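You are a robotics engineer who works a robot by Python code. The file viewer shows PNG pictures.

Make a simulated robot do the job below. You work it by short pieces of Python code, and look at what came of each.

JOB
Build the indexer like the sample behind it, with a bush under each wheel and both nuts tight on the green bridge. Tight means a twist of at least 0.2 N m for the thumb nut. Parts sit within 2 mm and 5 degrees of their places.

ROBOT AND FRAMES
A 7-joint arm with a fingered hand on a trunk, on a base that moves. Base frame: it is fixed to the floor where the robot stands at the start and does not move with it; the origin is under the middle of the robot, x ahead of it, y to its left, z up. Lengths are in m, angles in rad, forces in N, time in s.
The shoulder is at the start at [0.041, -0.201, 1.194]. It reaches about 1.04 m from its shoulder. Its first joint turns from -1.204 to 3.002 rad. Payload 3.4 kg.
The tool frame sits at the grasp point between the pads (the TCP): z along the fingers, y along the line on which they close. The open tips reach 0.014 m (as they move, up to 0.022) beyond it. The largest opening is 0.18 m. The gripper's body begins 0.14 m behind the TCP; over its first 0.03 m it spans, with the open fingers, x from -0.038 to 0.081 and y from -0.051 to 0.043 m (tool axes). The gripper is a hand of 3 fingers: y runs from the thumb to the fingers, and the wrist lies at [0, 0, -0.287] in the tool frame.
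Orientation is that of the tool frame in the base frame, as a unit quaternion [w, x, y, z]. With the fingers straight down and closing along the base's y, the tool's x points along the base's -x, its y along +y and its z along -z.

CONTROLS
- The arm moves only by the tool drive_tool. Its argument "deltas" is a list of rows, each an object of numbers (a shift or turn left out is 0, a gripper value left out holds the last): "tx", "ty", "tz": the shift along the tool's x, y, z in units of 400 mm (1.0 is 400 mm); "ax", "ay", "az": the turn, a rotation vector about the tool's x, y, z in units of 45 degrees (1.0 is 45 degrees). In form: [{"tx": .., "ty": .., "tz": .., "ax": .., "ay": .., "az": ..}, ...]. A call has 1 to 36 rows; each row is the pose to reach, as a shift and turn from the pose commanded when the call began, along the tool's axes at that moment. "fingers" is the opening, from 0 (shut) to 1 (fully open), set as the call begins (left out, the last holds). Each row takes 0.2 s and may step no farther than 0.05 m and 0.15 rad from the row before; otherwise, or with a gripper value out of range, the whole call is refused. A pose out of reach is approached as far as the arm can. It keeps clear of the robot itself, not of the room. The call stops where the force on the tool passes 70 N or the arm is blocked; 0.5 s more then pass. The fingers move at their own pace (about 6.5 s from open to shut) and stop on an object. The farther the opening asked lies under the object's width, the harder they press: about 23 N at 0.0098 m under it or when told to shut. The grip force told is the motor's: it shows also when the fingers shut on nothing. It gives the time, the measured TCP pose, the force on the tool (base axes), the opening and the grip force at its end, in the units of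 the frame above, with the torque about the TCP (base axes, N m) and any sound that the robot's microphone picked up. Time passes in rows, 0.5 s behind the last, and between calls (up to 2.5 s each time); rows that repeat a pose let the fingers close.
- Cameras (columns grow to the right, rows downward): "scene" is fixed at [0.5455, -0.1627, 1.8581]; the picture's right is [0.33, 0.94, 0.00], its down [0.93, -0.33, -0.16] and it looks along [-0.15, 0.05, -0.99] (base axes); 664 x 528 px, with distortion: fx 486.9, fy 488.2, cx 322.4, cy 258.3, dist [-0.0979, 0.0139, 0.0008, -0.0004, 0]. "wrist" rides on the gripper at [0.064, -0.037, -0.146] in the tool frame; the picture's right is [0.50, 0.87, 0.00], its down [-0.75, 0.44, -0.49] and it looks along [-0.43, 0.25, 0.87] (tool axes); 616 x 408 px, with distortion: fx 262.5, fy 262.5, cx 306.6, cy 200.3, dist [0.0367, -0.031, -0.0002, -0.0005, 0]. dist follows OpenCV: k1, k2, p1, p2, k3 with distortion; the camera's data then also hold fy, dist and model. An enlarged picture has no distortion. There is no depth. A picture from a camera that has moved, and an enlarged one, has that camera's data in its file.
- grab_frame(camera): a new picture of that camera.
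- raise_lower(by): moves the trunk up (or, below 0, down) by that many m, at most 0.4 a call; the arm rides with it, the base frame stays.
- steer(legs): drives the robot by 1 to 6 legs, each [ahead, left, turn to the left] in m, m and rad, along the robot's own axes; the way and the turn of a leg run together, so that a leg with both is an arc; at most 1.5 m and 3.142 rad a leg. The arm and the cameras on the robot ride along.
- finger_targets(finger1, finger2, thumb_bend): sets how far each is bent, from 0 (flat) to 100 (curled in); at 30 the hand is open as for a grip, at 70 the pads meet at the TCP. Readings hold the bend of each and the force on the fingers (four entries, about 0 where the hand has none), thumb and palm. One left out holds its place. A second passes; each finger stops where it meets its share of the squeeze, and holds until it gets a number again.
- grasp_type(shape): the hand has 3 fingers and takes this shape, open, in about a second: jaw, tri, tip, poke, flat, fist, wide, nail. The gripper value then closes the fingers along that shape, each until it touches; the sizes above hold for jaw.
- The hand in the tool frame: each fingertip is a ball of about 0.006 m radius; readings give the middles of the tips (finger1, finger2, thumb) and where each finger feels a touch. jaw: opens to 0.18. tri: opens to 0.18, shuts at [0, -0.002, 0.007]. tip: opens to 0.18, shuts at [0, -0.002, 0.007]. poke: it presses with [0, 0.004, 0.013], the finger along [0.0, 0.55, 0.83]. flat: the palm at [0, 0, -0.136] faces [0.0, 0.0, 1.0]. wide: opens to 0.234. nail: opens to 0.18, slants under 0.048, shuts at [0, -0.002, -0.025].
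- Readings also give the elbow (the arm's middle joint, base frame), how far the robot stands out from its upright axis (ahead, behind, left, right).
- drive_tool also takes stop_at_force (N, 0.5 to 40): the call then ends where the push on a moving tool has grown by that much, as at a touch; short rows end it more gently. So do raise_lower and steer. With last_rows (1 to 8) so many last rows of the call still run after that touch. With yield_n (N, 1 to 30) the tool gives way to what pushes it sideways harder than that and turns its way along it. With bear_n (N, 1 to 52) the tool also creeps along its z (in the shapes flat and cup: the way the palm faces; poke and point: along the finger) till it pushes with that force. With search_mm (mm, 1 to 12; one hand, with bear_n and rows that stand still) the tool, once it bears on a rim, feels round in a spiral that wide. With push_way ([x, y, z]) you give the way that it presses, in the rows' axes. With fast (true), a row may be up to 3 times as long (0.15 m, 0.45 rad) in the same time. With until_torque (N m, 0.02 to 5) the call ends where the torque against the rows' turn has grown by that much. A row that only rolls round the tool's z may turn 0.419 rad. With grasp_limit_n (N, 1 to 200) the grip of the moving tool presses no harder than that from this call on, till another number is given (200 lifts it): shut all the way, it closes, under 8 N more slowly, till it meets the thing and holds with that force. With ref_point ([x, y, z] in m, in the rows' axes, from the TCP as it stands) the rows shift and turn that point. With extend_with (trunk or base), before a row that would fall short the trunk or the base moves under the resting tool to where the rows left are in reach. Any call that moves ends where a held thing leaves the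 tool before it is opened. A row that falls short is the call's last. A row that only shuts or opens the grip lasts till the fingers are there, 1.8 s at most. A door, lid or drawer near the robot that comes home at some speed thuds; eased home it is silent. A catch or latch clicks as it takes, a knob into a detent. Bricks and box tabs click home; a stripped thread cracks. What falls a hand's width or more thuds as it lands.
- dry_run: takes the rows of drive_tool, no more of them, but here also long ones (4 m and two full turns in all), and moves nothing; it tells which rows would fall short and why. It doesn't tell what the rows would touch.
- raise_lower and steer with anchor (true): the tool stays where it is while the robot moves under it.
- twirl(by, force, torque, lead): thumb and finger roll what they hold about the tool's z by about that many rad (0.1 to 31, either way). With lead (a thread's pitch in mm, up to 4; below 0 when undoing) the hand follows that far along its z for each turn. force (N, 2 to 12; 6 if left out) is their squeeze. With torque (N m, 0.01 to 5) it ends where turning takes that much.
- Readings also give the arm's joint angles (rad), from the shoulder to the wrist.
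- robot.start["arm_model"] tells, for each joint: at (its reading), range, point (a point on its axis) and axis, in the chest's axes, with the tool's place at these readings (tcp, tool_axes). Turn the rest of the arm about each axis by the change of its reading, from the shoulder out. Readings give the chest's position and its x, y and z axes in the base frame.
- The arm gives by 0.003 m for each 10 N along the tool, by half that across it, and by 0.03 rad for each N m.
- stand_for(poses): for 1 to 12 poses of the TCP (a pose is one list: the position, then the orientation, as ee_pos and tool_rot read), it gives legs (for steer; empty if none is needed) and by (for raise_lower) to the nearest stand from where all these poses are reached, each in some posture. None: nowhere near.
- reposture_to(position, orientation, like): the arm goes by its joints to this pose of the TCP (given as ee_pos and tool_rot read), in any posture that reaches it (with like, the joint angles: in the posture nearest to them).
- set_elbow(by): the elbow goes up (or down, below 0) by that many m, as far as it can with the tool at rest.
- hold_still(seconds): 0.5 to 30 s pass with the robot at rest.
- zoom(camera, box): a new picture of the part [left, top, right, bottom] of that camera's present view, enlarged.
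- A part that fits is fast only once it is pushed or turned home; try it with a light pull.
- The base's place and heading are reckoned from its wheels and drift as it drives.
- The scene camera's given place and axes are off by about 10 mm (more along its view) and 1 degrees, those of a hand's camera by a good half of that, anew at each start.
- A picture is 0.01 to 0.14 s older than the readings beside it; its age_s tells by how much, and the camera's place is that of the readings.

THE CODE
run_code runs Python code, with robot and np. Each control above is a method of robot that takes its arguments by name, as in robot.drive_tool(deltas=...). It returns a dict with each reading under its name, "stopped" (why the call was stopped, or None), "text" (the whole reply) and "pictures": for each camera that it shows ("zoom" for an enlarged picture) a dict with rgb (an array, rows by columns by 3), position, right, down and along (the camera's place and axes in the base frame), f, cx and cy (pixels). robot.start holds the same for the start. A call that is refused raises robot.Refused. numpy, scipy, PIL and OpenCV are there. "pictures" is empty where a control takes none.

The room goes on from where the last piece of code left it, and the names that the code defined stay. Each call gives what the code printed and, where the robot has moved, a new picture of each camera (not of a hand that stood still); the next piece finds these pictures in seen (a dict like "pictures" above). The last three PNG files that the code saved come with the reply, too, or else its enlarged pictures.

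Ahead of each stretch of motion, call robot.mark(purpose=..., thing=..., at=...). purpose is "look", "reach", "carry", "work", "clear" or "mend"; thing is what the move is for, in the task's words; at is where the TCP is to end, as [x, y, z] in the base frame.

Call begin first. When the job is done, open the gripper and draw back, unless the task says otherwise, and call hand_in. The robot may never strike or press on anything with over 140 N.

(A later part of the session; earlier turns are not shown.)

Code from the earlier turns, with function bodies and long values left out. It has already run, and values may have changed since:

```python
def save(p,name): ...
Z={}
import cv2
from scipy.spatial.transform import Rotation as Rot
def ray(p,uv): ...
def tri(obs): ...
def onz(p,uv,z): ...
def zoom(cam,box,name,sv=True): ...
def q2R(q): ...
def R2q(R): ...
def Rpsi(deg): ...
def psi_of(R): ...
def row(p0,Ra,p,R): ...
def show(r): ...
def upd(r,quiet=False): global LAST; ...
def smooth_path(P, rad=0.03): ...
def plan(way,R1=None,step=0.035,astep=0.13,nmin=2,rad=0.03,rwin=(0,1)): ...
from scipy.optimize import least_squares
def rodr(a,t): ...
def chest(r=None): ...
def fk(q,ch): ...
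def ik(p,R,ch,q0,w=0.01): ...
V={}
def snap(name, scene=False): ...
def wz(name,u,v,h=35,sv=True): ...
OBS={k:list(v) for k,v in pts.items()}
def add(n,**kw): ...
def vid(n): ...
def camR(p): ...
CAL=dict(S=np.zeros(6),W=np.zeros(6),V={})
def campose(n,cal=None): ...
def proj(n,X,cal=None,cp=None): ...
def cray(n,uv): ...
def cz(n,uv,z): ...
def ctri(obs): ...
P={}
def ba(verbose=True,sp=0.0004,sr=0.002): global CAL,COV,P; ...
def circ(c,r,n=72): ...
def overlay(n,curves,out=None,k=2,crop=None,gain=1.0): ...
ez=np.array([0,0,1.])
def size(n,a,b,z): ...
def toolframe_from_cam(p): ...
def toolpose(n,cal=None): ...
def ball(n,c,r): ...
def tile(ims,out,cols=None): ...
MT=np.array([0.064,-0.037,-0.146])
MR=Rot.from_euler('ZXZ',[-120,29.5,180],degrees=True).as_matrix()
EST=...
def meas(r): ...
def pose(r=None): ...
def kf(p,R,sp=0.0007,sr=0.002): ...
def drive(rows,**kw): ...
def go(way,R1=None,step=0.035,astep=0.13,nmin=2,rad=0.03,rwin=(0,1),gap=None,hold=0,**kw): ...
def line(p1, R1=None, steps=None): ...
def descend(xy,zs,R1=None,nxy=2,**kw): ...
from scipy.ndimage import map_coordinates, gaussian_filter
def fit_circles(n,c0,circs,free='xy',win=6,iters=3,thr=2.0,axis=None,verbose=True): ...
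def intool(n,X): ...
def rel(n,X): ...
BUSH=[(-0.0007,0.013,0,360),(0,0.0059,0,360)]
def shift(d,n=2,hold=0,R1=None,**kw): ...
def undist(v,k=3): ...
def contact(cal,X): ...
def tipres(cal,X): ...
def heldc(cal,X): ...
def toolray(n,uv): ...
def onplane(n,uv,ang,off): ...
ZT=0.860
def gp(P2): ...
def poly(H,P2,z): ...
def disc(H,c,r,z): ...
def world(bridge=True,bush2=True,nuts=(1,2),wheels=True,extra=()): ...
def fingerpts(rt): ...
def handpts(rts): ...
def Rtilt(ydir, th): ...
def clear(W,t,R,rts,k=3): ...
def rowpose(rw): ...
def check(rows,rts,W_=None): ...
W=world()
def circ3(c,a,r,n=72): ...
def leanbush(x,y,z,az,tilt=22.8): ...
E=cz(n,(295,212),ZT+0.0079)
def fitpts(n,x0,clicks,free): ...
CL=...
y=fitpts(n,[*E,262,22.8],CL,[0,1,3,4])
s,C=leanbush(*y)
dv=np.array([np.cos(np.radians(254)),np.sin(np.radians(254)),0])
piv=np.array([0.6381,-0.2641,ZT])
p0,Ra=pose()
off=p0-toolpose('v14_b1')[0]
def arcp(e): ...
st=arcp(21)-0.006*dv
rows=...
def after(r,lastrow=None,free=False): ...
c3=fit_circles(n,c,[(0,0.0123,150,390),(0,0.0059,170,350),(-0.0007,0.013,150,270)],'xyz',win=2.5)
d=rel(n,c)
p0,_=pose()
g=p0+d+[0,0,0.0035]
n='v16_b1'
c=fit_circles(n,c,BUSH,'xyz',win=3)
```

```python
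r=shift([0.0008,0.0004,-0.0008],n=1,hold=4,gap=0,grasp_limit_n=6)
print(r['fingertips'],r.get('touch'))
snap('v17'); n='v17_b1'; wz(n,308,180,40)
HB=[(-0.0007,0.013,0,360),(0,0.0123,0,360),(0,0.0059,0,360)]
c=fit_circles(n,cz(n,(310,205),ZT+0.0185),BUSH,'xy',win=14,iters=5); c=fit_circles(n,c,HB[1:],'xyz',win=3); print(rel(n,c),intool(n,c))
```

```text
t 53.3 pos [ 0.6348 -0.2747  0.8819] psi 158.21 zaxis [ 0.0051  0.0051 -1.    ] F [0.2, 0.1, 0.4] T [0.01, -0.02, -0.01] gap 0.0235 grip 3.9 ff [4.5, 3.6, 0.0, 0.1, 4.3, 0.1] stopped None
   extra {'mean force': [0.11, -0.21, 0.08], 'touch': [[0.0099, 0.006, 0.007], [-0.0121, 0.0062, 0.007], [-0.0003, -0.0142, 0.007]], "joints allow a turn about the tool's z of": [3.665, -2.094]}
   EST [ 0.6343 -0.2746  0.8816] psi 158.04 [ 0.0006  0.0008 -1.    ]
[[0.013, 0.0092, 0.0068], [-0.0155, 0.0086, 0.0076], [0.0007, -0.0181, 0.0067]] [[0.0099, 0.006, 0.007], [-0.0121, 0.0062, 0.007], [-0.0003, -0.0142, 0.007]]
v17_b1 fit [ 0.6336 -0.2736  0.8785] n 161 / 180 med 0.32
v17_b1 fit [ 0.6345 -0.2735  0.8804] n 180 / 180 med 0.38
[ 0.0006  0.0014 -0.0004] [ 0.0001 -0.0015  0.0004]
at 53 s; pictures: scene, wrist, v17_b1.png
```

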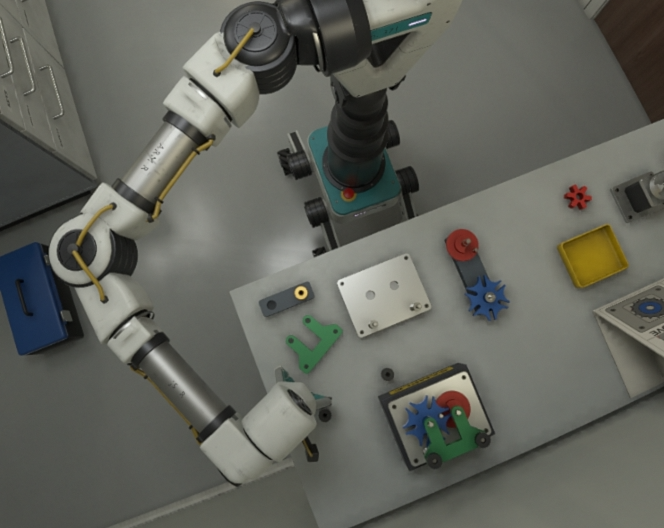

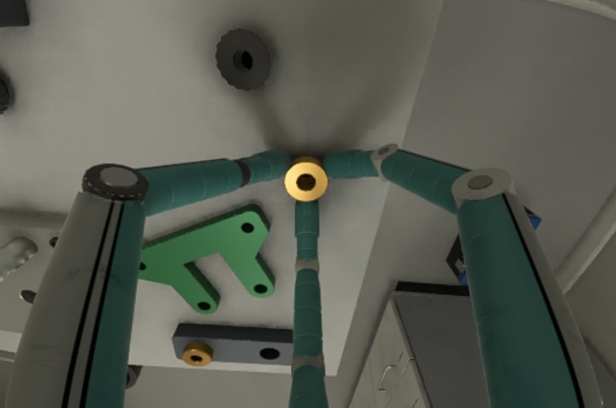

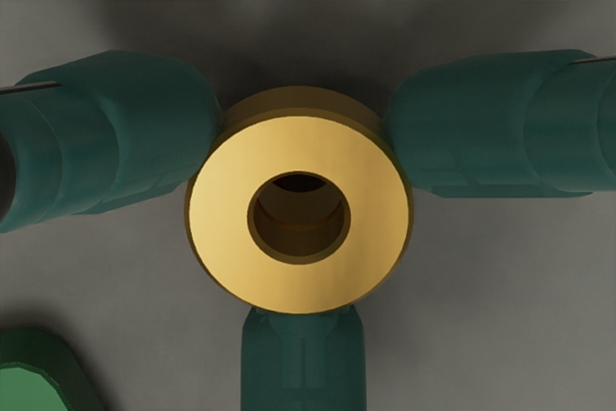

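```python
p0,_=pose(); h=P['holeL']
rows=plan([p0+[0,0,0.04],[0.50,-0.14,0.925],[h[0],h[1],0.922],[h[0],h[1],0.904]],Rpsi(155),step=0.03,rad=0.04)
check(rows,(17,17,17))
robot.mark(purpose='carry',thing='first bush',at=[h[0],h[1],0.889])
r=drive(rows)
print(r['fingertips'],r.get('touch'))
snap('v18'); undist('v18'); wz('v18_b1',308,175,40);
```

```text
[('f21', 9.6), ('f21', 18.2), ('f21', 32.4), ('f21', 39.1), ('f21', 37.5), ('f21', 38.0), ('f11', 38.5), ('f21', 39.0), ('th8', 26.8), ('th8', 23.0), ('th7', 31.6), ('f14', 29.3), ('f18', 23.0), ('th8', 25.7), ('f21', 26.1), ('th1', 17.7), ('th1', 14.8)]
t 57.1 pos [ 0.4988 -0.0208  0.9032] psi 154.93 zaxis [ 0.0039 -0.0009 -1.    ] F [0.1, -0.5, 0.3] T [-0.03, 0.02, -0.03] gap 0.0231 grip 4.1 ff [4.2, 3.4, 0.0, 0.0, 4.3, 0.0] stopped None
   extra {'touch': [[0.0112, 0.006, 0.0067], [-0.0101, 0.0057, 0.0068], [0.0001, -0.0143, 0.007]], "joints allow a turn about the tool's z of": [2.793, -2.967]}
   EST [ 0.4978 -0.0208  0.9036] psi 155.00 [ 0.0002 -0.     -1.    ]
[[0.0151, 0.0074, 0.0068], [-0.0155, 0.0086, 0.0076], [0.0007, -0.0181, 0.0067]] [[0.0112, 0.006, 0.0067], [-0.0101, 0.0057, 0.0068], [0.0001, -0.0143, 0.007]]
at 57 s; pictures: scene, wrist, v18_b1.png
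```

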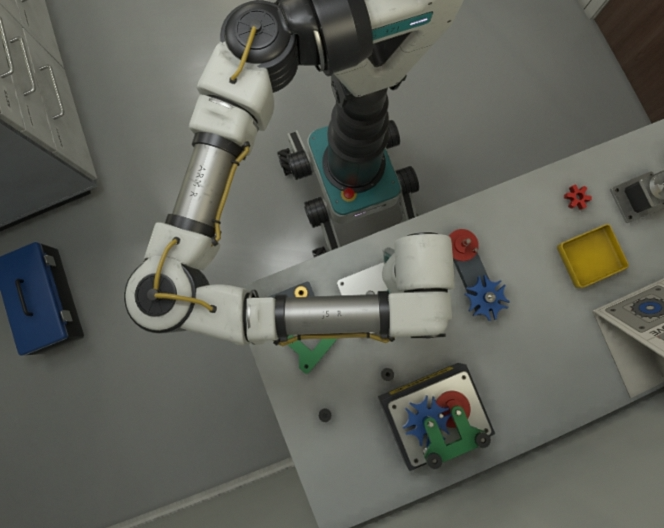

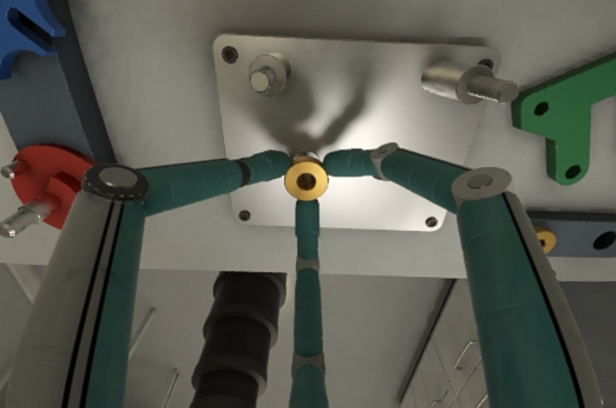

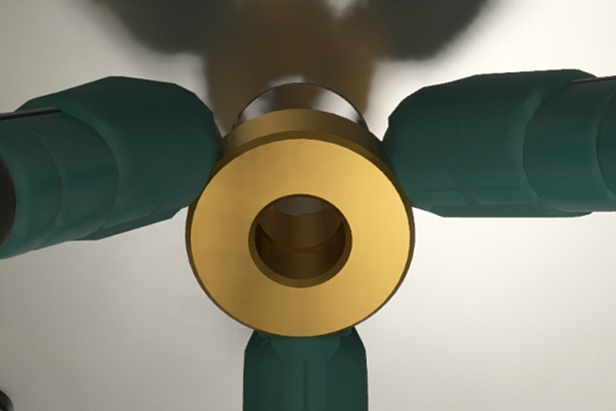

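```python
def fullpix(v,X):
    p=V[v]['full']; o,R=campose(v+'_full'); c=(np.atleast_2d(X)-o)@R
    K=np.array([[p['f'],0,p['cx']],[0,p['fy'],p['cy']],[0,0,1]]); return cv2.projectPoints(c,np.zeros(3),np.zeros(3),K,np.array(p['dist']))[0][:,0]
def wzat(v,name,X,h=34):
    u,w=fullpix(v,X)[0]; u=np.clip(u,1.5*h,616-1.5*h); w=np.clip(w,h,408-h); wz(v+'_'+name,u,w,h,False); return v+'_'+name
CROP={}
def patches(v,keys,out='o1.png',half=60,k=3,gain=1.6,cols=3,PP=None):
    ims=[]; CROP.clear()
    for i,key in enumerate(keys):
        X=(PP or P)[key]; n=wzat(v,key,X); u,w=np.round(proj(n,X)[0]).astype(int)
        ims.append(overlay(n,[X[None]],k=k,crop=[u-half,w-half,u+half,w+half],gain=gain)); CROP[key]=(n,u-half,w-half,(i%cols)*2*half*k,(i//cols)*2*half*k,k)
    tile(ims,out,cols)
def click(**kw):
    for key,(a,b) in kw.items():
        n,u0,w0,x0,y0,k=CROP[key]; add(n,**{key:(u0+(a-x0+.5)/k-.5,w0+(b-y0+.5)/k-.5)})
patches('v18',['scrA','scrB','scrD','studL','studR','redtop'])
```

```text
at 57 s; pictures: o1.png
```

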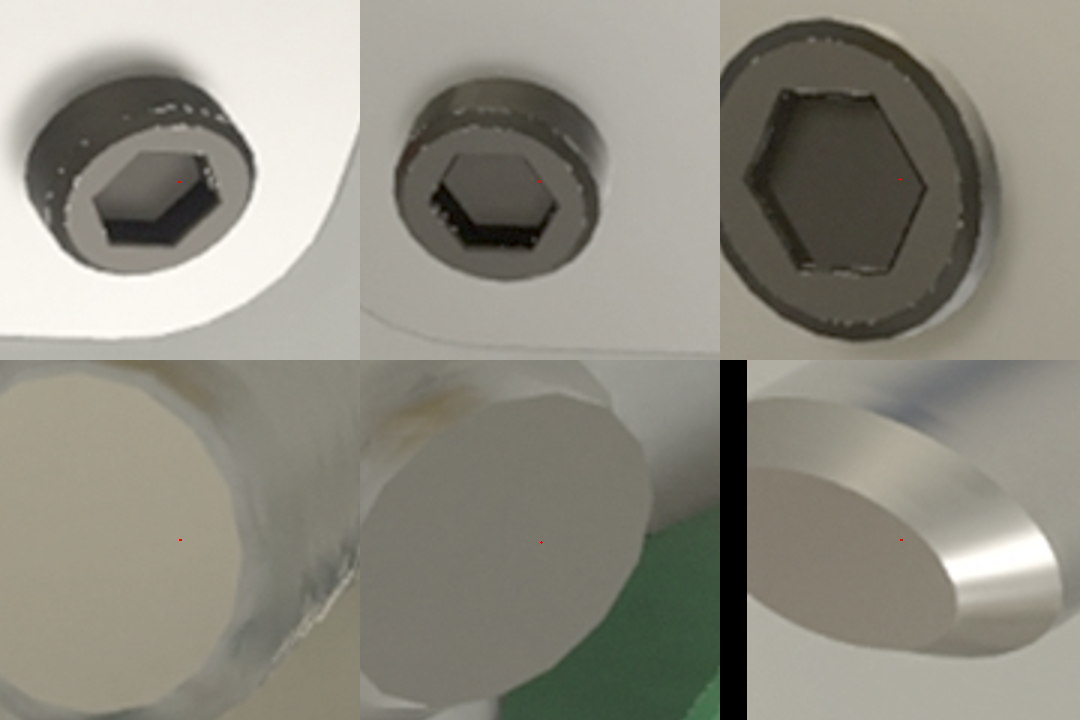

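```python
click(scrA=(156,198),scrB=(494,201),scrD=(836,183),studL=(80,543),studR=(500,550),redtop=(830,558))
add('v14_n1',nut1=(303,214.5)); add('v14_n2',nut2=(209,234)); add('v14_b2',bushL=(462.5,263),scrA=(29.5,193))
ba(verbose=True,sp=0.001)
n='v18_b1'
HB=[(-0.0007,0.0131,0,360),(0,0.0124,0,360),(0,0.00595,0,360)]
c=fit_circles(n,cz(n,(300,240.5),0.9),BUSH,'xy',win=8,iters=5); c=fit_circles(n,c,HB[1:],'xyz',win=3); print(rel(n,c),intool(n,c))
hh=fit_circles(n,P['holeL'],[(0,0.0094,-55,65)],'xy',win=5)
t,R=toolpose(n); o,d=cray(n,proj(n,c)[0]); 
for zt_ in(0.001,0.003): cb=o+d*((t[2]-zt_-o[2])/d[2]); print('hole - bush',(P['holeL']-cb)*1000,(hh-cb)*1000)
overlay(n,[circ(P['holeL'],.0094),circ(c,.0124),circ(c-.0073*ez,.0131),circ([c[0],c[1],hh[2]],.0094)],'o1.png',gain=1.4)
```

```text
cost 63.13738780630995 n 254
S [-0.0082 -0.0115  0.0049 -0.0146  0.0049  0.0065] [0.0027 0.0028 0.0028 0.0027 0.0026 0.0022]
W [-0.0072 -0.0009  0.0045 -0.0008  0.0007  0.0114] [0.001  0.0016 0.0025 0.0004 0.0003 0.0008]
v0 [ 0.001  -0.0002 -0.0012  0.0002 -0.0024  0.0009]
v1 [-0.0007 -0.0003 -0.0006  0.0001  0.0001  0.0002]
v14 [-0.0015 -0.0008 -0.001  -0.      0.0003  0.0004]
v18 [ 0.0017 -0.0004 -0.0011  0.0002 -0.0012 -0.001 ]
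v2 [-0.0014  0.0005  0.0007 -0.0006  0.0003  0.0008]
v3 [ 0.0004  0.0018  0.001  -0.0004  0.0005  0.    ]
v4 [ 0.0021 -0.0016  0.0004 -0.0001 -0.0007 -0.    ]
v5 [0.0005 0.0005 0.0005 0.001  0.0002 0.0004]
v8 [-0.0002  0.0004  0.0021 -0.     -0.0005 -0.0017]
v9 [ 0.0022 -0.0002 -0.002   0.      0.0013 -0.0003]
scrA [ 0.4594 -0.1183  0.8767] sd [0.4 0.5 0.7] res [0.1, 0.6, 1.5, 0.6, 0.5, 0.3, 0.1, 0.5, 0.7, 0.2, 0.8]
scrB [0.4538 0.0217 0.8767] sd [0.7 0.7 0.8] res [0.4, 0.4, 1.3, 0.8, 0.3, 0.2, 0.6, 0.5, 0.6]
scrC [ 0.5633 -0.1143  0.8767] sd [0.5 0.5 0.8] res [0.3, 0.8, 1.1, 0.5, 0.1, 0.6, 0.3, 0.5]
holeR [ 0.4996 -0.0729  0.8744] sd [0.5 0.5 0.8] res [0.7, 1.0, 0.4, 0.7, 0.3, 0.6, 0.2, 0.5, 0.5]
holeL [ 0.4976 -0.0206  0.8742] sd [0.6 0.6 0.8] res [0.3, 0.5, 0.1, 0.3, 0.2, 0.2, 0.6, 1.0]
studR [ 0.5565 -0.0894  0.938 ] sd [0.5 0.5 0.8] res [0.4, 1.1, 1.0, 0.1]
studL [0.5529 0.0005 0.9378] sd [0.7 0.7 0.8] res [0.2, 0.1, 0.6, 0.5, 0.8, 0.1, 0.1]
bushR [ 0.4522 -0.266   0.882 ] sd [0.5 0.4 0.7] res [0.7, 0.5, 0.3, 0.4, 0.4, 0.3, 0.5]
bushL [ 0.4496 -0.2019  0.8821] sd [0.4 0.4 0.7] res [0.4, 0.2, 0.6, 0.2, 0.4, 1.0, 0.3, 0.5, 0.5, 0.7]
brA [ 0.532  -0.2523  0.8697] sd [0.5 0.5 0.8] res [0.0, 0.4, 0.3, 0.3, 0.5, 0.2, 0.4, 0.5]
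brB [ 0.5046 -0.2079  0.8698] sd [0.4 0.4 0.8] res [0.9, 0.5, 0.8, 0.4, 0.3, 0.1, 0.2, 0.3]
brC [ 0.5897 -0.2391  0.8697] sd [0.5 0.5 0.8] res [0.4, 0.5, 0.1, 0.2, 0.4, 0.1]
brD [ 0.5424 -0.1621  0.8697] sd [0.4 0.5 0.8] res [0.3, 0.6, 0.7, 0.1, 0.3, 0.5]
nut1 [ 0.6909 -0.2369  0.8756] sd [0.6 0.7 0.8] res [0.5, 0.2, 0.2, 0.0, 0.2]
nut2 [ 0.658  -0.0941  0.8756] sd [0.6 0.7 0.8] res [0.5, 0.5, 0.1, 0.7, 0.3]
redtop [0.4684 0.1372 0.9284] sd [1.  0.9 0.8] res [0.3, 1.5, 0.5, 1.6, 0.9, 0.2]
redpin [0.4878 0.155  0.8988] sd [1.  1.  0.8] res [0.7, 0.8, 0.2, 0.4, 0.7]
bluetop [0.584 0.142 0.928] sd [1.  1.  0.8] res [1.1, 0.6, 1.0, 0.2, 2.3]
smpBlue [ 0.7492 -0.063   0.9894] sd [0.9 1.  0.9] res [0.8, 0.8, 1.0]
smpRed [ 0.7475 -0.0107  0.9894] sd [0.9 1.  0.9] res [0.3, 0.6, 0.4]
smpScrA [ 0.7096 -0.1084  0.9358] sd [0.7 0.8 0.9] res [0.2, 0.3, 0.4]
smpScrB [0.7038 0.0317 0.9358] sd [0.9 1.  0.9] res [0.2, 0.6, 0.1]
smpNutL [0.8018 0.0096 1.002 ] sd [1.1 1.2 1.1] res [0.1, 0.1]
scrD [0.5578 0.0259 0.8765] sd [0.7 0.7 0.8] res [0.4, 0.2, 0.0]
v18_b1 fit [ 0.4972 -0.0208  0.9   ] n 158 / 180 med 0.55
v18_b1 fit [ 0.4977 -0.0207  0.9011] n 166 / 180 med 0.26
[ 0.0005  0.0011 -0.0016] [-0.     -0.0012  0.0016]
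v18_b1 fit [ 0.4975 -0.0207  0.8742] n 23 / 30 med 0.26
hole - bush [ -0.4203   0.1055 -27.4704] [ -0.5182   0.0008 -27.4704]
hole - bush [  0.5424   0.1822 -25.4704] [  0.4445   0.0775 -25.4704]
at 57 s; pictures: o1.png
```

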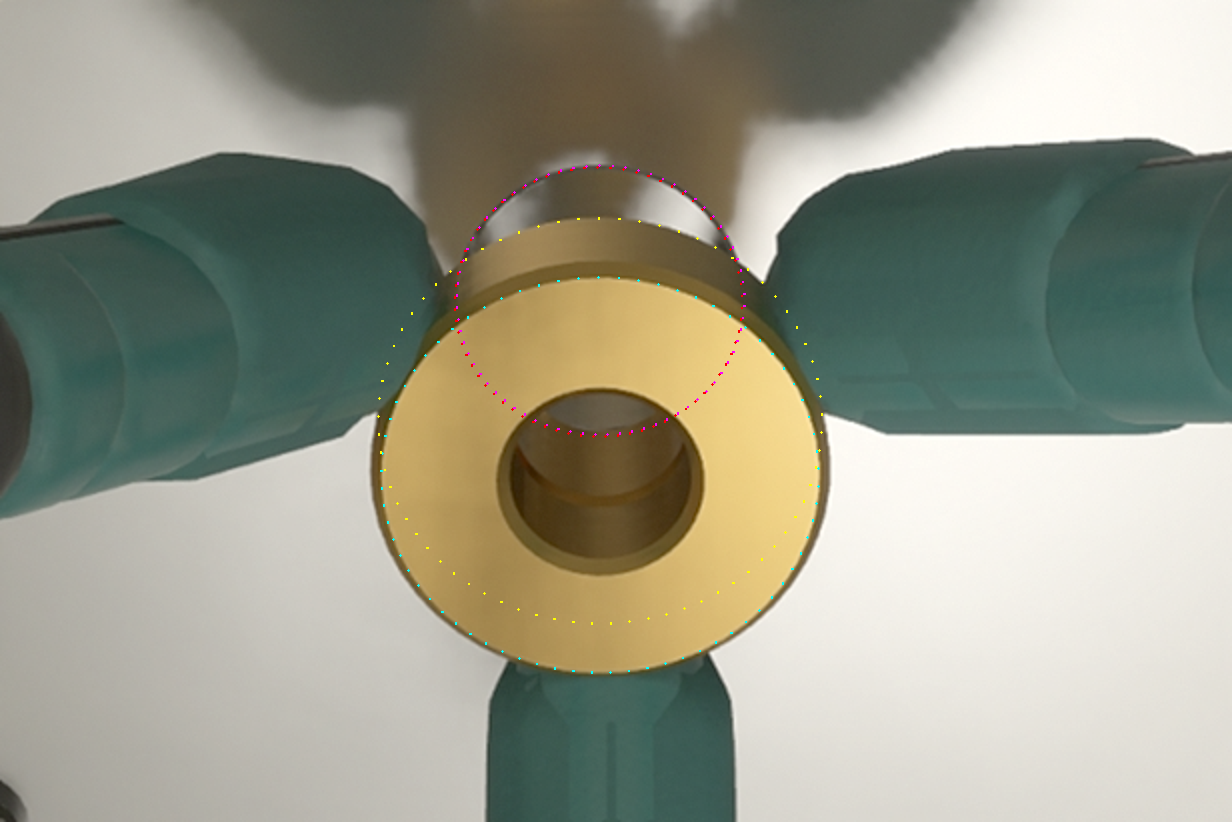

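```python
p0,_=pose()
r=descend(p0,p0[2]-np.array([0.003,0.006,0.008,0.0095,0.011,0.0125,0.0137]),stop_at_force=3)
print(r['fingertips'],r.get('touch'))
snap('v19'); n='v19_b1'; wz(n,308,175,40)
c=fit_circles(n,cz(n,(300,240.5),0.888),BUSH,'xy',win=8,iters=5); c=fit_circles(n,c,HB[1:],'xyz',win=3); print(rel(n,c),intool(n,c))
```

```text
t 59.1 pos [ 0.4973 -0.0203  0.8941] psi 154.93 zaxis [ 0.0039 -0.0009 -1.    ] F [-1.1, -0.2, 1.7] T [-0.03, 0.01, -0.02] gap 0.0248 grip 5.2 ff [5.0, 4.4, 0.0, 0.0, 4.9, 0.0] stopped stopped in row 7: the force on the tool changed by as much as was asked; the commanded pose now lies on the row's line, as far along as the tool got
   extra {'touch': [[0.0095, 0.0066, 0.0068], [-0.012, 0.0054, 0.0072], [0.0003, -0.0135, 0.0058]], "joints allow a turn about the tool's z of": [2.793, -2.967], 'stopped in row 7': "the force on the tool changed by as much as was asked; the commanded pose now lies on the row's line, as far along as the tool got"}
   EST [ 0.4975 -0.0203  0.8936] psi 154.99 [ 0.0008 -0.0001 -1.    ]
[[0.0139, 0.008, 0.0075], [-0.0155, 0.0086, 0.0076], [-0.0002, -0.018, 0.006]] [[0.0095, 0.0066, 0.0068], [-0.012, 0.0054, 0.0072], [0.0003, -0.0135, 0.0058]]
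v19_b1 fit [ 0.4952 -0.0195  0.888 ] n 118 / 180 med 0.51
v19_b1 fit [ 0.4964 -0.0196  0.8905] n 163 / 180 med 0.46
[-0.0012  0.0007 -0.0026] [-0.0014 -0.0001  0.0026]
at 59 s; pictures: scene, wrist, v19_b1.png
```

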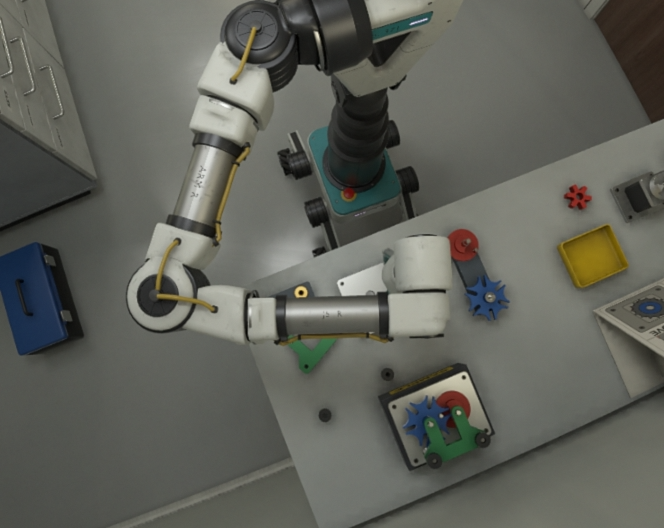

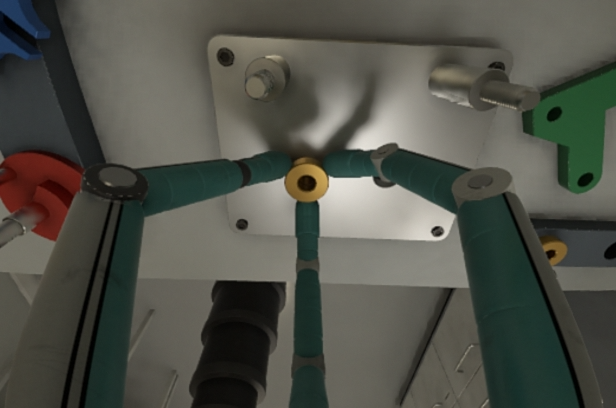

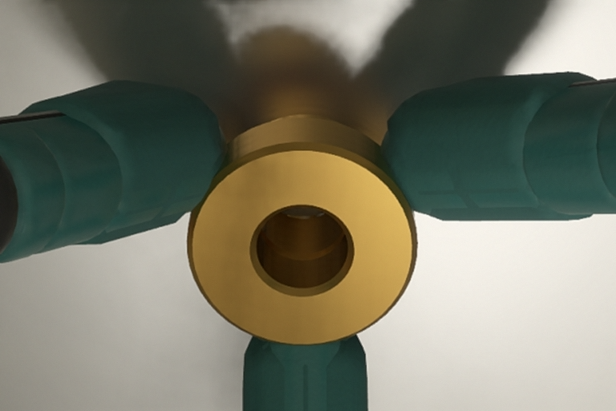

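```python
undist('v19')
def autopts(v,keys,ref,zr=0.0036,rng_=0.004):
    """locate flat-topped features by matching top-view rectified patches against a reference view"""
    for key in keys:
        X=P[key]; u=fullpix(v,X)[0]
        if not(8<u[0]<608 and 8<u[1]<400): print(key,'out'); continue
        n=wzat(v,key,X); nr,uvr=[o for o in OBS[key] if vid(o[0])==ref[key]][-1]; Xr=cz(nr,uvr,X[2])
        def rect(n,C,half,res=0.00008):
            g=np.arange(-int(half/res),int(half/res)+1)*res; A,B=np.meshgrid(g,g); uv=proj(n,C+np.c_[A.ravel(),B.ravel(),0*A.ravel()])
            im=np.sqrt(np.asarray(Z[n]['rgb']).astype(np.float32).mean(2)); return map_coordinates(im,[uv[:,1],uv[:,0]],order=1,mode='nearest').reshape(A.shape).astype(np.float32)
        T=rect(nr,Xr,zr+0.001); I=rect(n,X,zr+0.001+rng_); m=cv2.matchTemplate(I,T,cv2.TM_CCOEFF_NORMED); j,i=np.unravel_index(m.argmax(),m.shape)
        d=np.array([i-(m.shape[1]-1)/2,j-(m.shape[0]-1)/2,0])*0.00008; print(key,'score %.2f'%m.max(),d[:2]*1000)
        if m.max()>0.7: add(n,**{key:tuple(proj(n,X+d)[0])})
def locate(v,sr=0.002,sp=0.0015):
    ob=[(k,n,uv) for k in OBS if k in P for n,uv in OBS[k] if vid(n)==v]
    def f(e):
        cal=dict(S=CAL['S'],W=CAL['W'],V={v:e}); return np.r_[np.concatenate([(proj(n,P[k],cal)[0]-uv)/0.8 for k,n,uv in ob]),e[:3]/sr,e[3:]/sp]
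    s=least_squares(f,np.zeros(6),x_scale=1e-3,loss='soft_l1',f_scale=2); CAL['V'][v]=s.x; print(v,'corr',s.x,'res',(s.fun[:-6]*0.8).round(1))
REF=dict(scrA='v18',scrB='v18',scrD='v18',scrC='v9',studL='v18',studR='v18')
autopts('v19',['scrA','scrB','scrD','studL'],REF); locate('v19')
def fit5(n,c0,circs,a0=(0,0),win=4,iters=4,thr=1.5,fixz=None):
    img=np.stack([gaussian_filter(np.asarray(Z[n]['rgb'])[...,k].astype(float),0.8) for k in range(3)],-1); img=255*(img/255)**0.6; cp=campose(n)
    off=[];tan=[]
    for dz,r,b0,b1 in circs:
        t=np.radians(np.linspace(b0,b1,max(8,int(abs(b1-b0)/4)),endpoint=False)); off.append(np.c_[r*np.cos(t),r*np.sin(t),dz+0*t]); tan.append(np.c_[-np.sin(t),np.cos(t),0*t])
    off=np.vstack(off);tan=np.vstack(tan); x=np.r_[c0,a0]
    X=lambda x,o: x[:3]+Rot.from_rotvec([-x[4],x[3],0]).apply(o)
    for it in range(iters):
        uv=proj(n,X(x,off),cp=cp); tv=proj(n,X(x,off+1e-4*tan),cp=cp)-uv; tv/=np.linalg.norm(tv,axis=1)[:,None]; nv=np.c_[tv[:,1],-tv[:,0]]
        w=max(2.0,win/(it+1)); s=np.arange(-w,w+.01,0.25); S=uv[:,None,:]+s[None,:,None]*nv[:,None,:]
        prof=np.stack([map_coordinates(img[...,k],[S[...,1],S[...,0]],order=1,mode='nearest') for k in range(3)],-1)
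        g=np.linalg.norm(gaussian_filter(np.gradient(prof,0.25,axis=1),(0,2,0)),axis=2); j=g.argmax(1); ok=(g.max(1)>thr)&(j>0)&(j<len(s)-1); E=uv+s[j][:,None]*nv
        f=lambda d: np.r_[((proj(n,X(x+d,off[ok]),cp=cp)-E[ok])*nv[ok]).sum(1),[] if fixz is None else [(x[2]+d[2]-fixz)*1e3]*30]
        so=least_squares(f,np.zeros(5),x_scale=[1e-3]*3+[.03]*2,loss='cauchy',f_scale=0.7); x=x+so.x
    print(n,'fit',x,'n',ok.sum(),'/',len(ok),'med',np.median(abs(so.fun)).round(2)); return x,X(x,off)
def bushmodel(az): return [(0,0.0124,0,360),(0,0.00595,0,360),(-0.0007,0.0131,az-100,az+100),(-0.0007,0.00525,az+70,az+290),(-0.0073,0.0131,az-30,az+30)]
for n in('v18_b1','v19_b1'):
    t,R=toolpose(n); c=fit_circles(n,cz(n,(301,245),t[2]-0.0016),HB[1:],'xy',win=8,iters=5,verbose=False)
    x,pp=fit5(n,c,bushmodel(5),fixz=t[2]-0.0016); bot=x[:3]-0.0185*np.array([x[3],x[4],1]); print('  top-hole',(x[:3]-P['holeL'])*1000,'bottom-hole',(bot-P['holeL'])*1000,'tcp-hole',(t-P['holeL'])*1000)
overlay(n,[pp],'o1.png',gain=1.8)
```

```text
scrA score 0.99 [-1.2  0.4]
scrB score 0.99 [-0.96  1.36]
scrD score 0.99 [-0.4   1.36]
studL score 0.85 [-0.48  1.44]
v19 corr [ 0.0021 -0.0001  0.0002  0.0004 -0.0012 -0.0009] res [ 0.  -0.2 -0.1  0.1  0.2  0.  -0.1  0. ]
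v18_b1 fit [ 0.4977 -0.0207  0.9011 -0.0049 -0.0032] n 292 / 300 med 0.25
  top-hole [ 0.1589 -0.1273 26.8746] bottom-hole [ 0.2495 -0.0685  8.3746] tcp-hole [-0.3218 -1.1889 28.4704]
v19_b1 fit [ 0.4976 -0.0207  0.8912 -0.0372  0.008 ] n 279 / 300 med 0.49
  top-hole [ 0.0033 -0.1308 16.979 ] bottom-hole [ 0.6914 -0.2786 -1.521 ] tcp-hole [ 0.4614 -0.9096 18.0321]
at 59 s; pictures: o1.png
```

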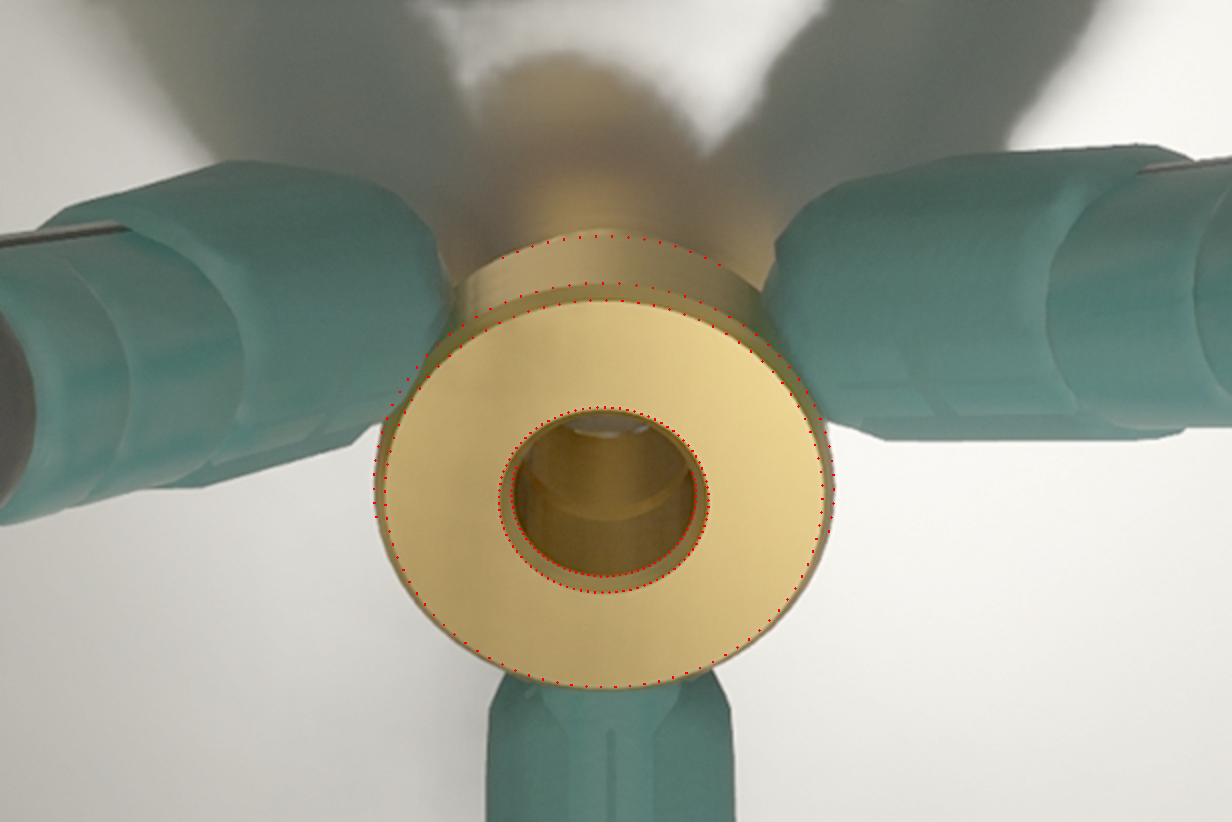

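```python
def path(ds,R1=None,**kw):
    p0,Ra=pose(); rows=[row(p0,Ra,p0+np.array(d)/1000,Ra if R1 is None else R1) for d in ds]
    if 'gap' in kw: kw['fingers']=float(kw.pop('gap')/0.18)
    return drive(rows,**kw)
r=path([(-0.3,0.1,0.7),(-1.0,0.25,0.7),(-1.0,0.25,0),(-1,.25,-1),(-1,.25,-2),(-1,.25,-3),(-1,.25,-3.8),(-1,.25,-3.8),(-1,.25,-3.8)],stop_at_force=4)
print(r['fingertips'],r.get('touch'))
def look_bush(v,hole,az,keys=('scrA','scrB','scrD','studL'),zin=0.0016,uv=(301,245)):
    snap(v); undist(v); n=v+'_b1'; wz(n,308,175,40,False); autopts(v,keys,REF); locate(v)
    t,R=toolpose(n); c=fit_circles(n,cz(n,uv,t[2]-zin),HB[1:],'xy',win=10,iters=5,verbose=False)
    fit5(n,c,bushmodel(az))
    x,pp=fit5(n,c,bushmodel(az),fixz=t[2]-zin); bot=x[:3]-0.0185*np.array([x[3],x[4],1]); print('  top-hole',(x[:3]-P[hole])*1000,'bottom-hole',(bot-P[hole])*1000,'tcp-hole',(t-P[hole])*1000)
    overlay(n,[pp,circ(P[hole],.0094)],'o1.png',gain=1.6)
look_bush('v20','holeL',5)
```

```text
t 61.0 pos [ 0.4978 -0.0199  0.8899] psi 155.04 zaxis [ 0.0039 -0.0009 -1.    ] F [-0.8, -0.1, -0.5] T [-0.01, 0.01, 0.01] gap 0.024 grip 4.4 ff [3.9, 3.9, 0.0, 0.0, 4.0, 0.0] stopped None
   extra {'mean force': [0.07, 0.22, 0.23], 'touch': [[0.0118, 0.0062, 0.007], [-0.012, 0.0057, 0.0069], [0.0, -0.0139, 0.0068]], "joints allow a turn about the tool's z of": [2.793, -2.967]}
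   EST [ 0.4968 -0.0201  0.8899] psi 155.00 [ 0.0014  0.     -1.    ]
[[0.0139, 0.008, 0.0075], [-0.0155, 0.0086, 0.0076], [0.0002, -0.018, 0.0073]] [[0.0118, 0.0062, 0.007], [-0.012, 0.0057, 0.0069], [0.0, -0.0139, 0.0068]]
scrA score 0.99 [-1.52  0.32]
scrB score 0.99 [-1.6  1.6]
scrD score 0.98 [-0.56  1.6 ]
studL score 0.84 [-0.8   1.52]
v20 corr [ 0.0002  0.0011  0.0003  0.0006 -0.0013 -0.0014] res [ 0.1  0.2  0.  -0.4  0.2 -0.2 -0.4  0.4]
v20_b1 fit [ 0.4975 -0.0204  0.8876 -0.0021  0.0097] n 294 / 300 med 0.26
v20_b1 fit [ 0.4973 -0.0204  0.8873  0.0031  0.009 ] n 294 / 300 med 0.32
  top-hole [-0.231   0.1962 13.0811] bottom-hole [-0.2892  0.0297 -5.4189] tcp-hole [-0.5186 -0.8677 14.3601]
at 61 s; pictures: scene, wrist, o1.png
```

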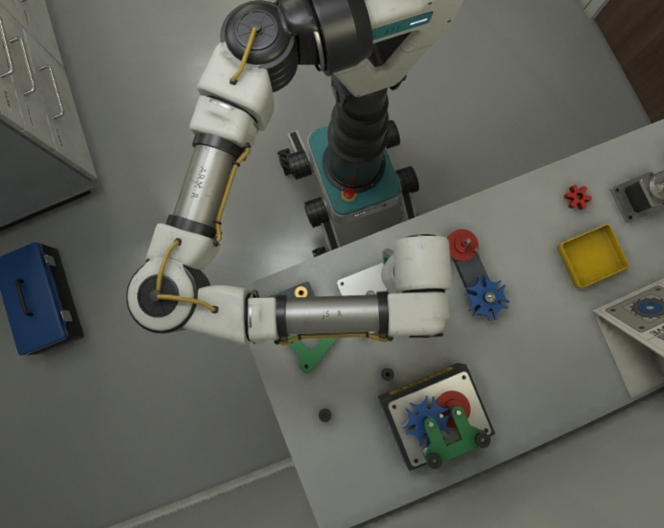

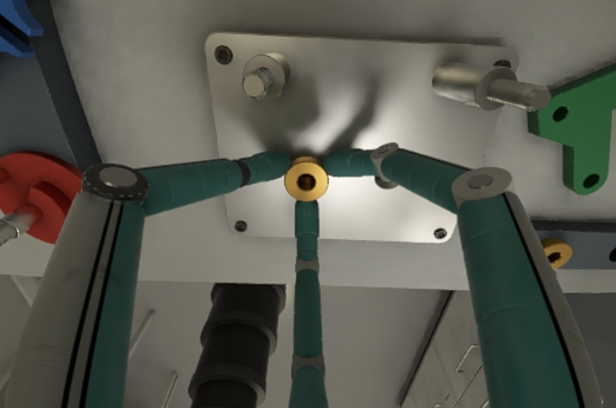

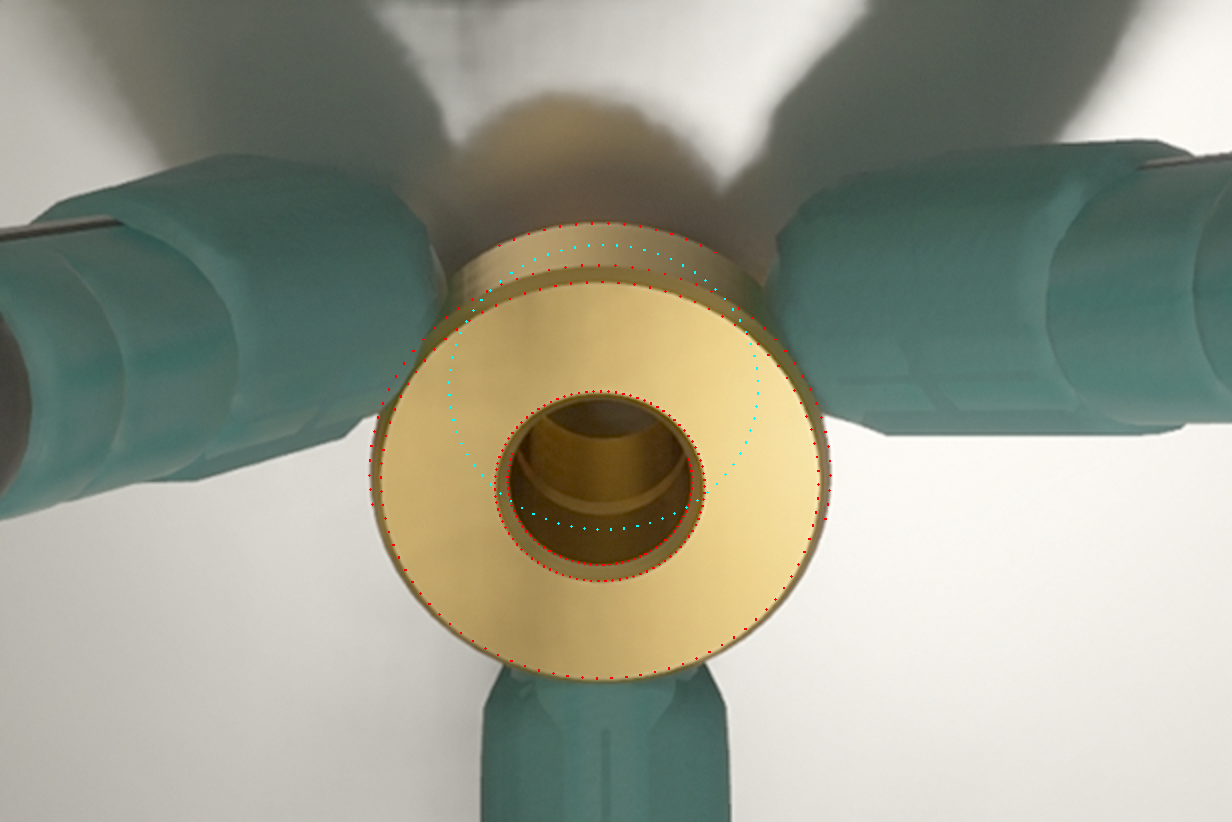

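```python
robot.mark(purpose='clear',thing='first bush',at=(pose()[0]+[0,0,0.012]).tolist())
r=path([(0,0,0),(0,0,0),(0,0,0),(0,0,2),(0,0,7),(0,0,12)],gap=0.035)
def seated(v,hole,keys=('scrA','scrB','scrD','studL')):
    snap(v); undist(v); n=v+'_b1'; wz(n,308,172,40,False); autopts(v,keys,REF); locate(v)
    c=fit_circles(n,P[hole]+0.008*ez,HB[1:],'xy',win=10,iters=5,verbose=False); c=fit_circles(n,c,HB[1:],'xyz',win=3); print('top-hole',(c-P[hole])*1000)
    overlay(n,[circ(P[hole]+0.008*ez,.0124),circ(P[hole]+0.008*ez,.00595)],'o1.png',gain=1.4); return c
c=seated('v21','holeL')
```

```text
t 63.7 pos [ 0.4971 -0.0194  0.9026] psi 155.04 zaxis [ 0.0039 -0.0009 -1.    ] F [0.3, -0.4, 0.1] T [0.02, -0.01, 0.04] gap 0.0358 grip 0.0 ff [0.1, 0.0, 0.1, 0.0, 0.0, 0.1] stopped None
   extra {"joints allow a turn about the tool's z of": [2.793, -2.967]}
   EST [ 0.497  -0.0199  0.9019] psi 155.00 [ 0.0016 -0.     -1.    ]
scrA score 0.99 [-0.48 -0.32]
scrB score 0.99 [-0.32  1.44]
scrD score 0.98 [0.8  1.44]
studL score 0.94 [0.64 1.52]
v21 corr [ 0.0028  0.0002 -0.0001 -0.0008 -0.0011 -0.0018] res [-0.1  0.1  0.1 -0.1  0.3 -0.1 -0.5  0.2]
v21_b1 fit [ 0.4973 -0.0206  0.8808] n 165 / 180 med 0.49
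top-hole [-0.2435  0.0136  6.6354]
at 64 s; pictures: scene, wrist, o1.png
```

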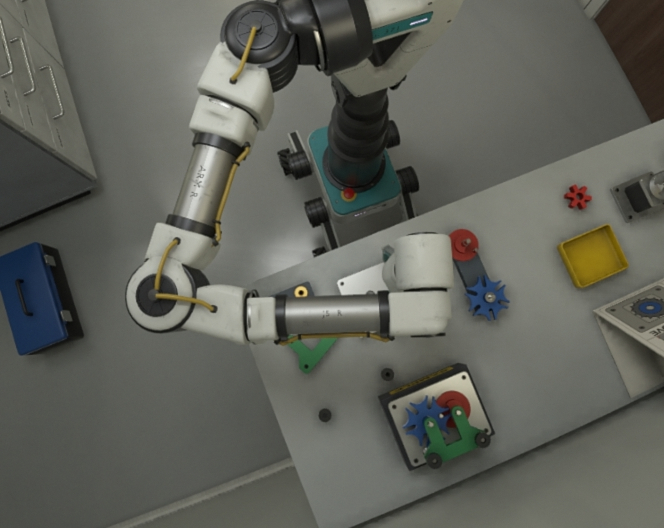

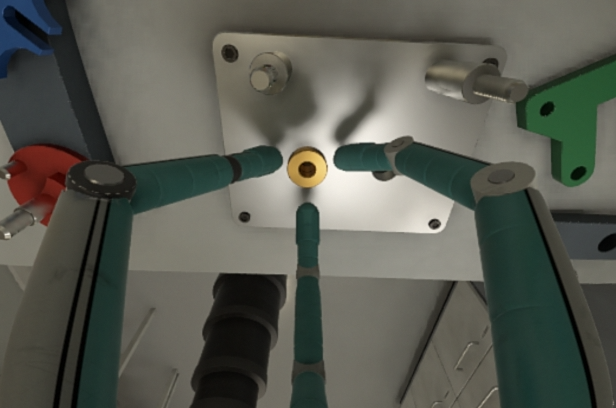

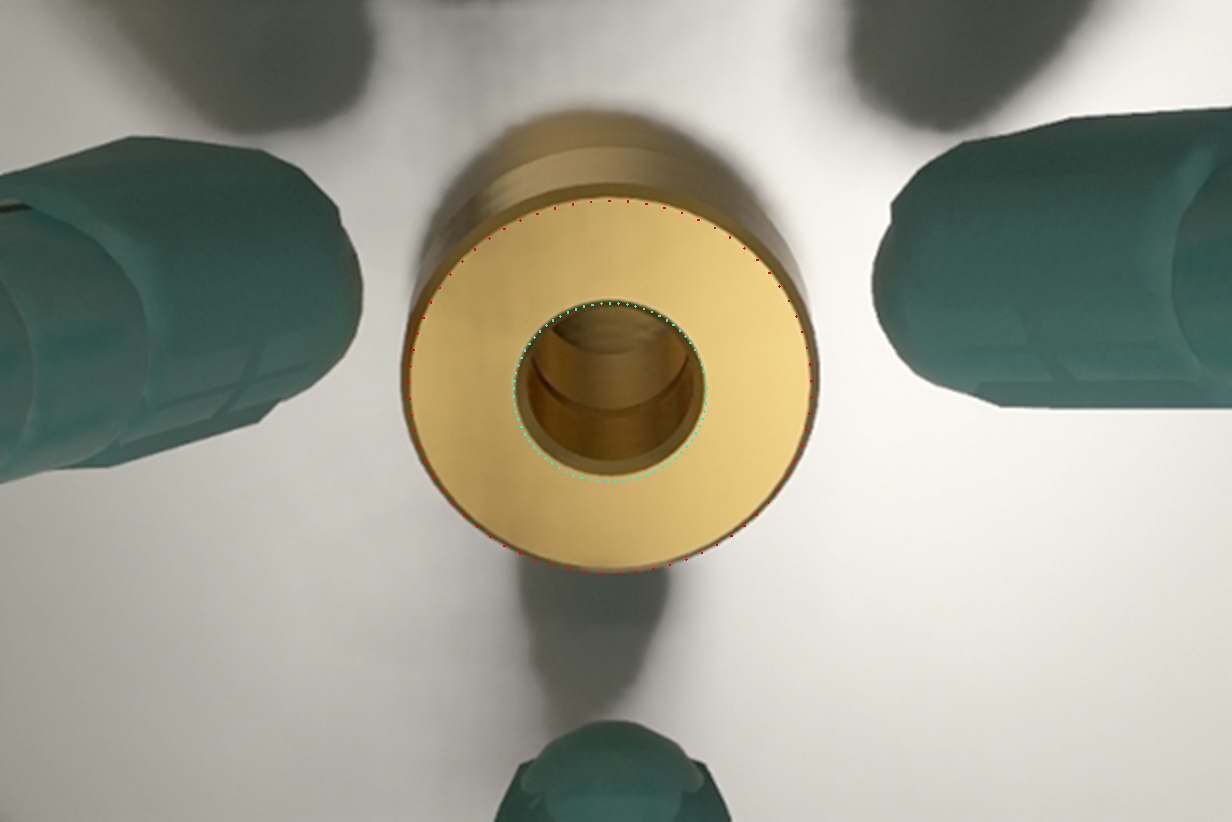

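```python
b=P['bushL']; p0,_=pose()
robot.mark(purpose='reach',thing='second bush',at=[b[0],b[1],0.857])
rows=plan([p0+[0,-0.01,0.025],[0.468,-0.125,0.935]],Rpsi(152),step=0.03,rad=0.02); check(rows,(24,24,24)); print(clear(W,np.array([0.468,-0.125,0.935]),Rpsi(152),(96,96,96)))
r=drive(rows)
r=upd(robot.grasp_type(shape='nail')); print(r['fingertips'])
r=go([[b[0],b[1],0.93],[b[0],b[1],0.908]],Rpsi(152),gap=0.037,nmin=22,rad=0.02)
print(r['fingertips'],r['bend'])
snap('v22',True); undist('v22'); wz('v22_b1',308,180,55);
```

```text
[('f21', 20.2), ('f18', 27.8), ('f17', 37.6), ('f21', 43.1), ('f21', 44.0), ('f21', 45.5)]
[('th1', 42.9), ('th0', 43.2), ('th2', 44.1)]
t 65.5 pos [ 0.4676 -0.1251  0.9335] psi 152.23 zaxis [ 0.0039 -0.001  -1.    ] F [-0.2, -0.2, -0.3] T [0.0, 0.02, -0.03] gap 0.0358 grip 0.0 ff [0.1, 0.0, 0.0, 0.0, 0.0, 0.1] stopped None
   extra {"joints allow a turn about the tool's z of": [2.967, -2.967]}
   EST [ 0.4679 -0.1252  0.9344] psi 152.02 [ 0.0004 -0.0001 -1.    ]
t 66.4 pos [ 0.4675 -0.1254  0.9335] psi 152.23 zaxis [ 0.0015 -0.0024 -1.    ] F [0.4, 0.5, -0.8] T [0.0, 0.03, 0.01] gap 0.1799 grip 0.0 ff [0.0, 0.0, 0.0, 0.0, 0.0, 0.1] stopped None
[[0.0835, 0.0475, 0.0081], [-0.082, 0.048, 0.008], [0.0004, -0.0965, 0.0074]]
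22 rows
t 73.3 pos [ 0.4489 -0.2018  0.9097] psi 152.23 zaxis [ 0.0015 -0.0024 -1.    ] F [-0.2, 0.8, 0.0] T [0.0, 0.0, 0.01] gap 0.0366 grip 0.0 ff [0.1, 0.1, 0.0, 0.0, 0.0, 0.0] stopped None
   extra {"joints allow a turn about the tool's z of": [3.142, -2.793]}
   EST [ 0.4493 -0.202   0.9083] psi 152.02 [ 0.0003 -0.0002 -1.    ]
[[0.0211, 0.012, -0.0252], [-0.0203, 0.0121, -0.0246], [0.0002, -0.025, -0.0243]] [67.0, 67.0, 48.0]
at 73 s; pictures: scene, wrist, v22_b1.png
```

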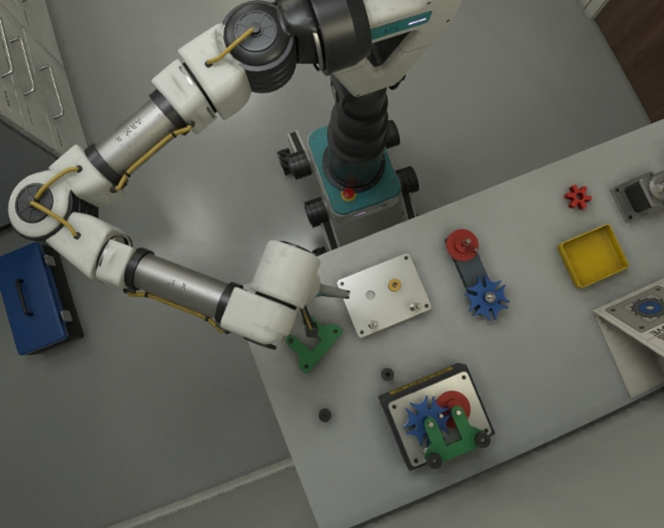

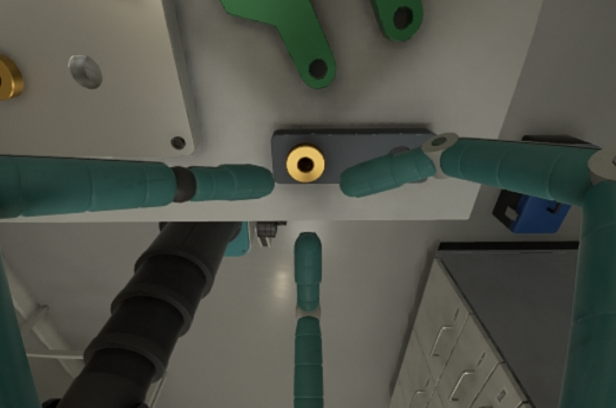

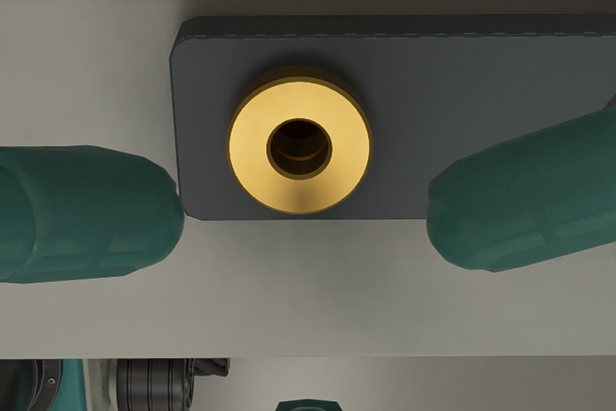

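```python
K=np.array([[262.5,0,306.6],[0,262.5,200.3],[0,0,1]]); uf=lambda uv:(cv2.undistortPoints(np.array([[uv]],float),K,V['v0']['full']['dist'],P=K)[0,0]+.5)*3-.5
print('f1 kn',onplane('v22_full',uf((612,160)),30,0.0105),'ds',onplane('v22_full',uf((441,141)),30,0.008),'th ds',onplane('v22_full',uf((182,183)),270,0.0),'th mid',onplane('v22_full',uf((10,187)),270,0.0))
for nm,uv in[('th tip',(262,181)),('f1 tip',(352,183))]: print(nm,onplane('v22_full',uf(uv),270 if nm[0]=='t' else 30,0))
n='v22_b1'
c=fit_circles(n,cz(n,(300,148),0.8818),HB[1:],'xy',win=4); print(rel(n,c),intool(n,c))
patches('v22',['scrA','holeR'],half=100,k=2)
zoom('scene',[240,225,380,365],'S22');
```

```text
f1 kn [ 77.7106 -86.1379] ds [ 61.2944 -40.4718] th ds [ 52.3441 -51.5504] th mid [ 80.5924 -82.0831]
th tip [ 25.7493 -22.4366]
f1 tip [ 24.0676 -23.3336]
v22_b1 fit [ 0.4497 -0.201   0.8818] n 180 / 180 med 0.48
[ 0.0012  0.0015 -0.0258] [ 0.0002 -0.0019  0.0258]
at 73 s; pictures: o1.png, S22.png
```

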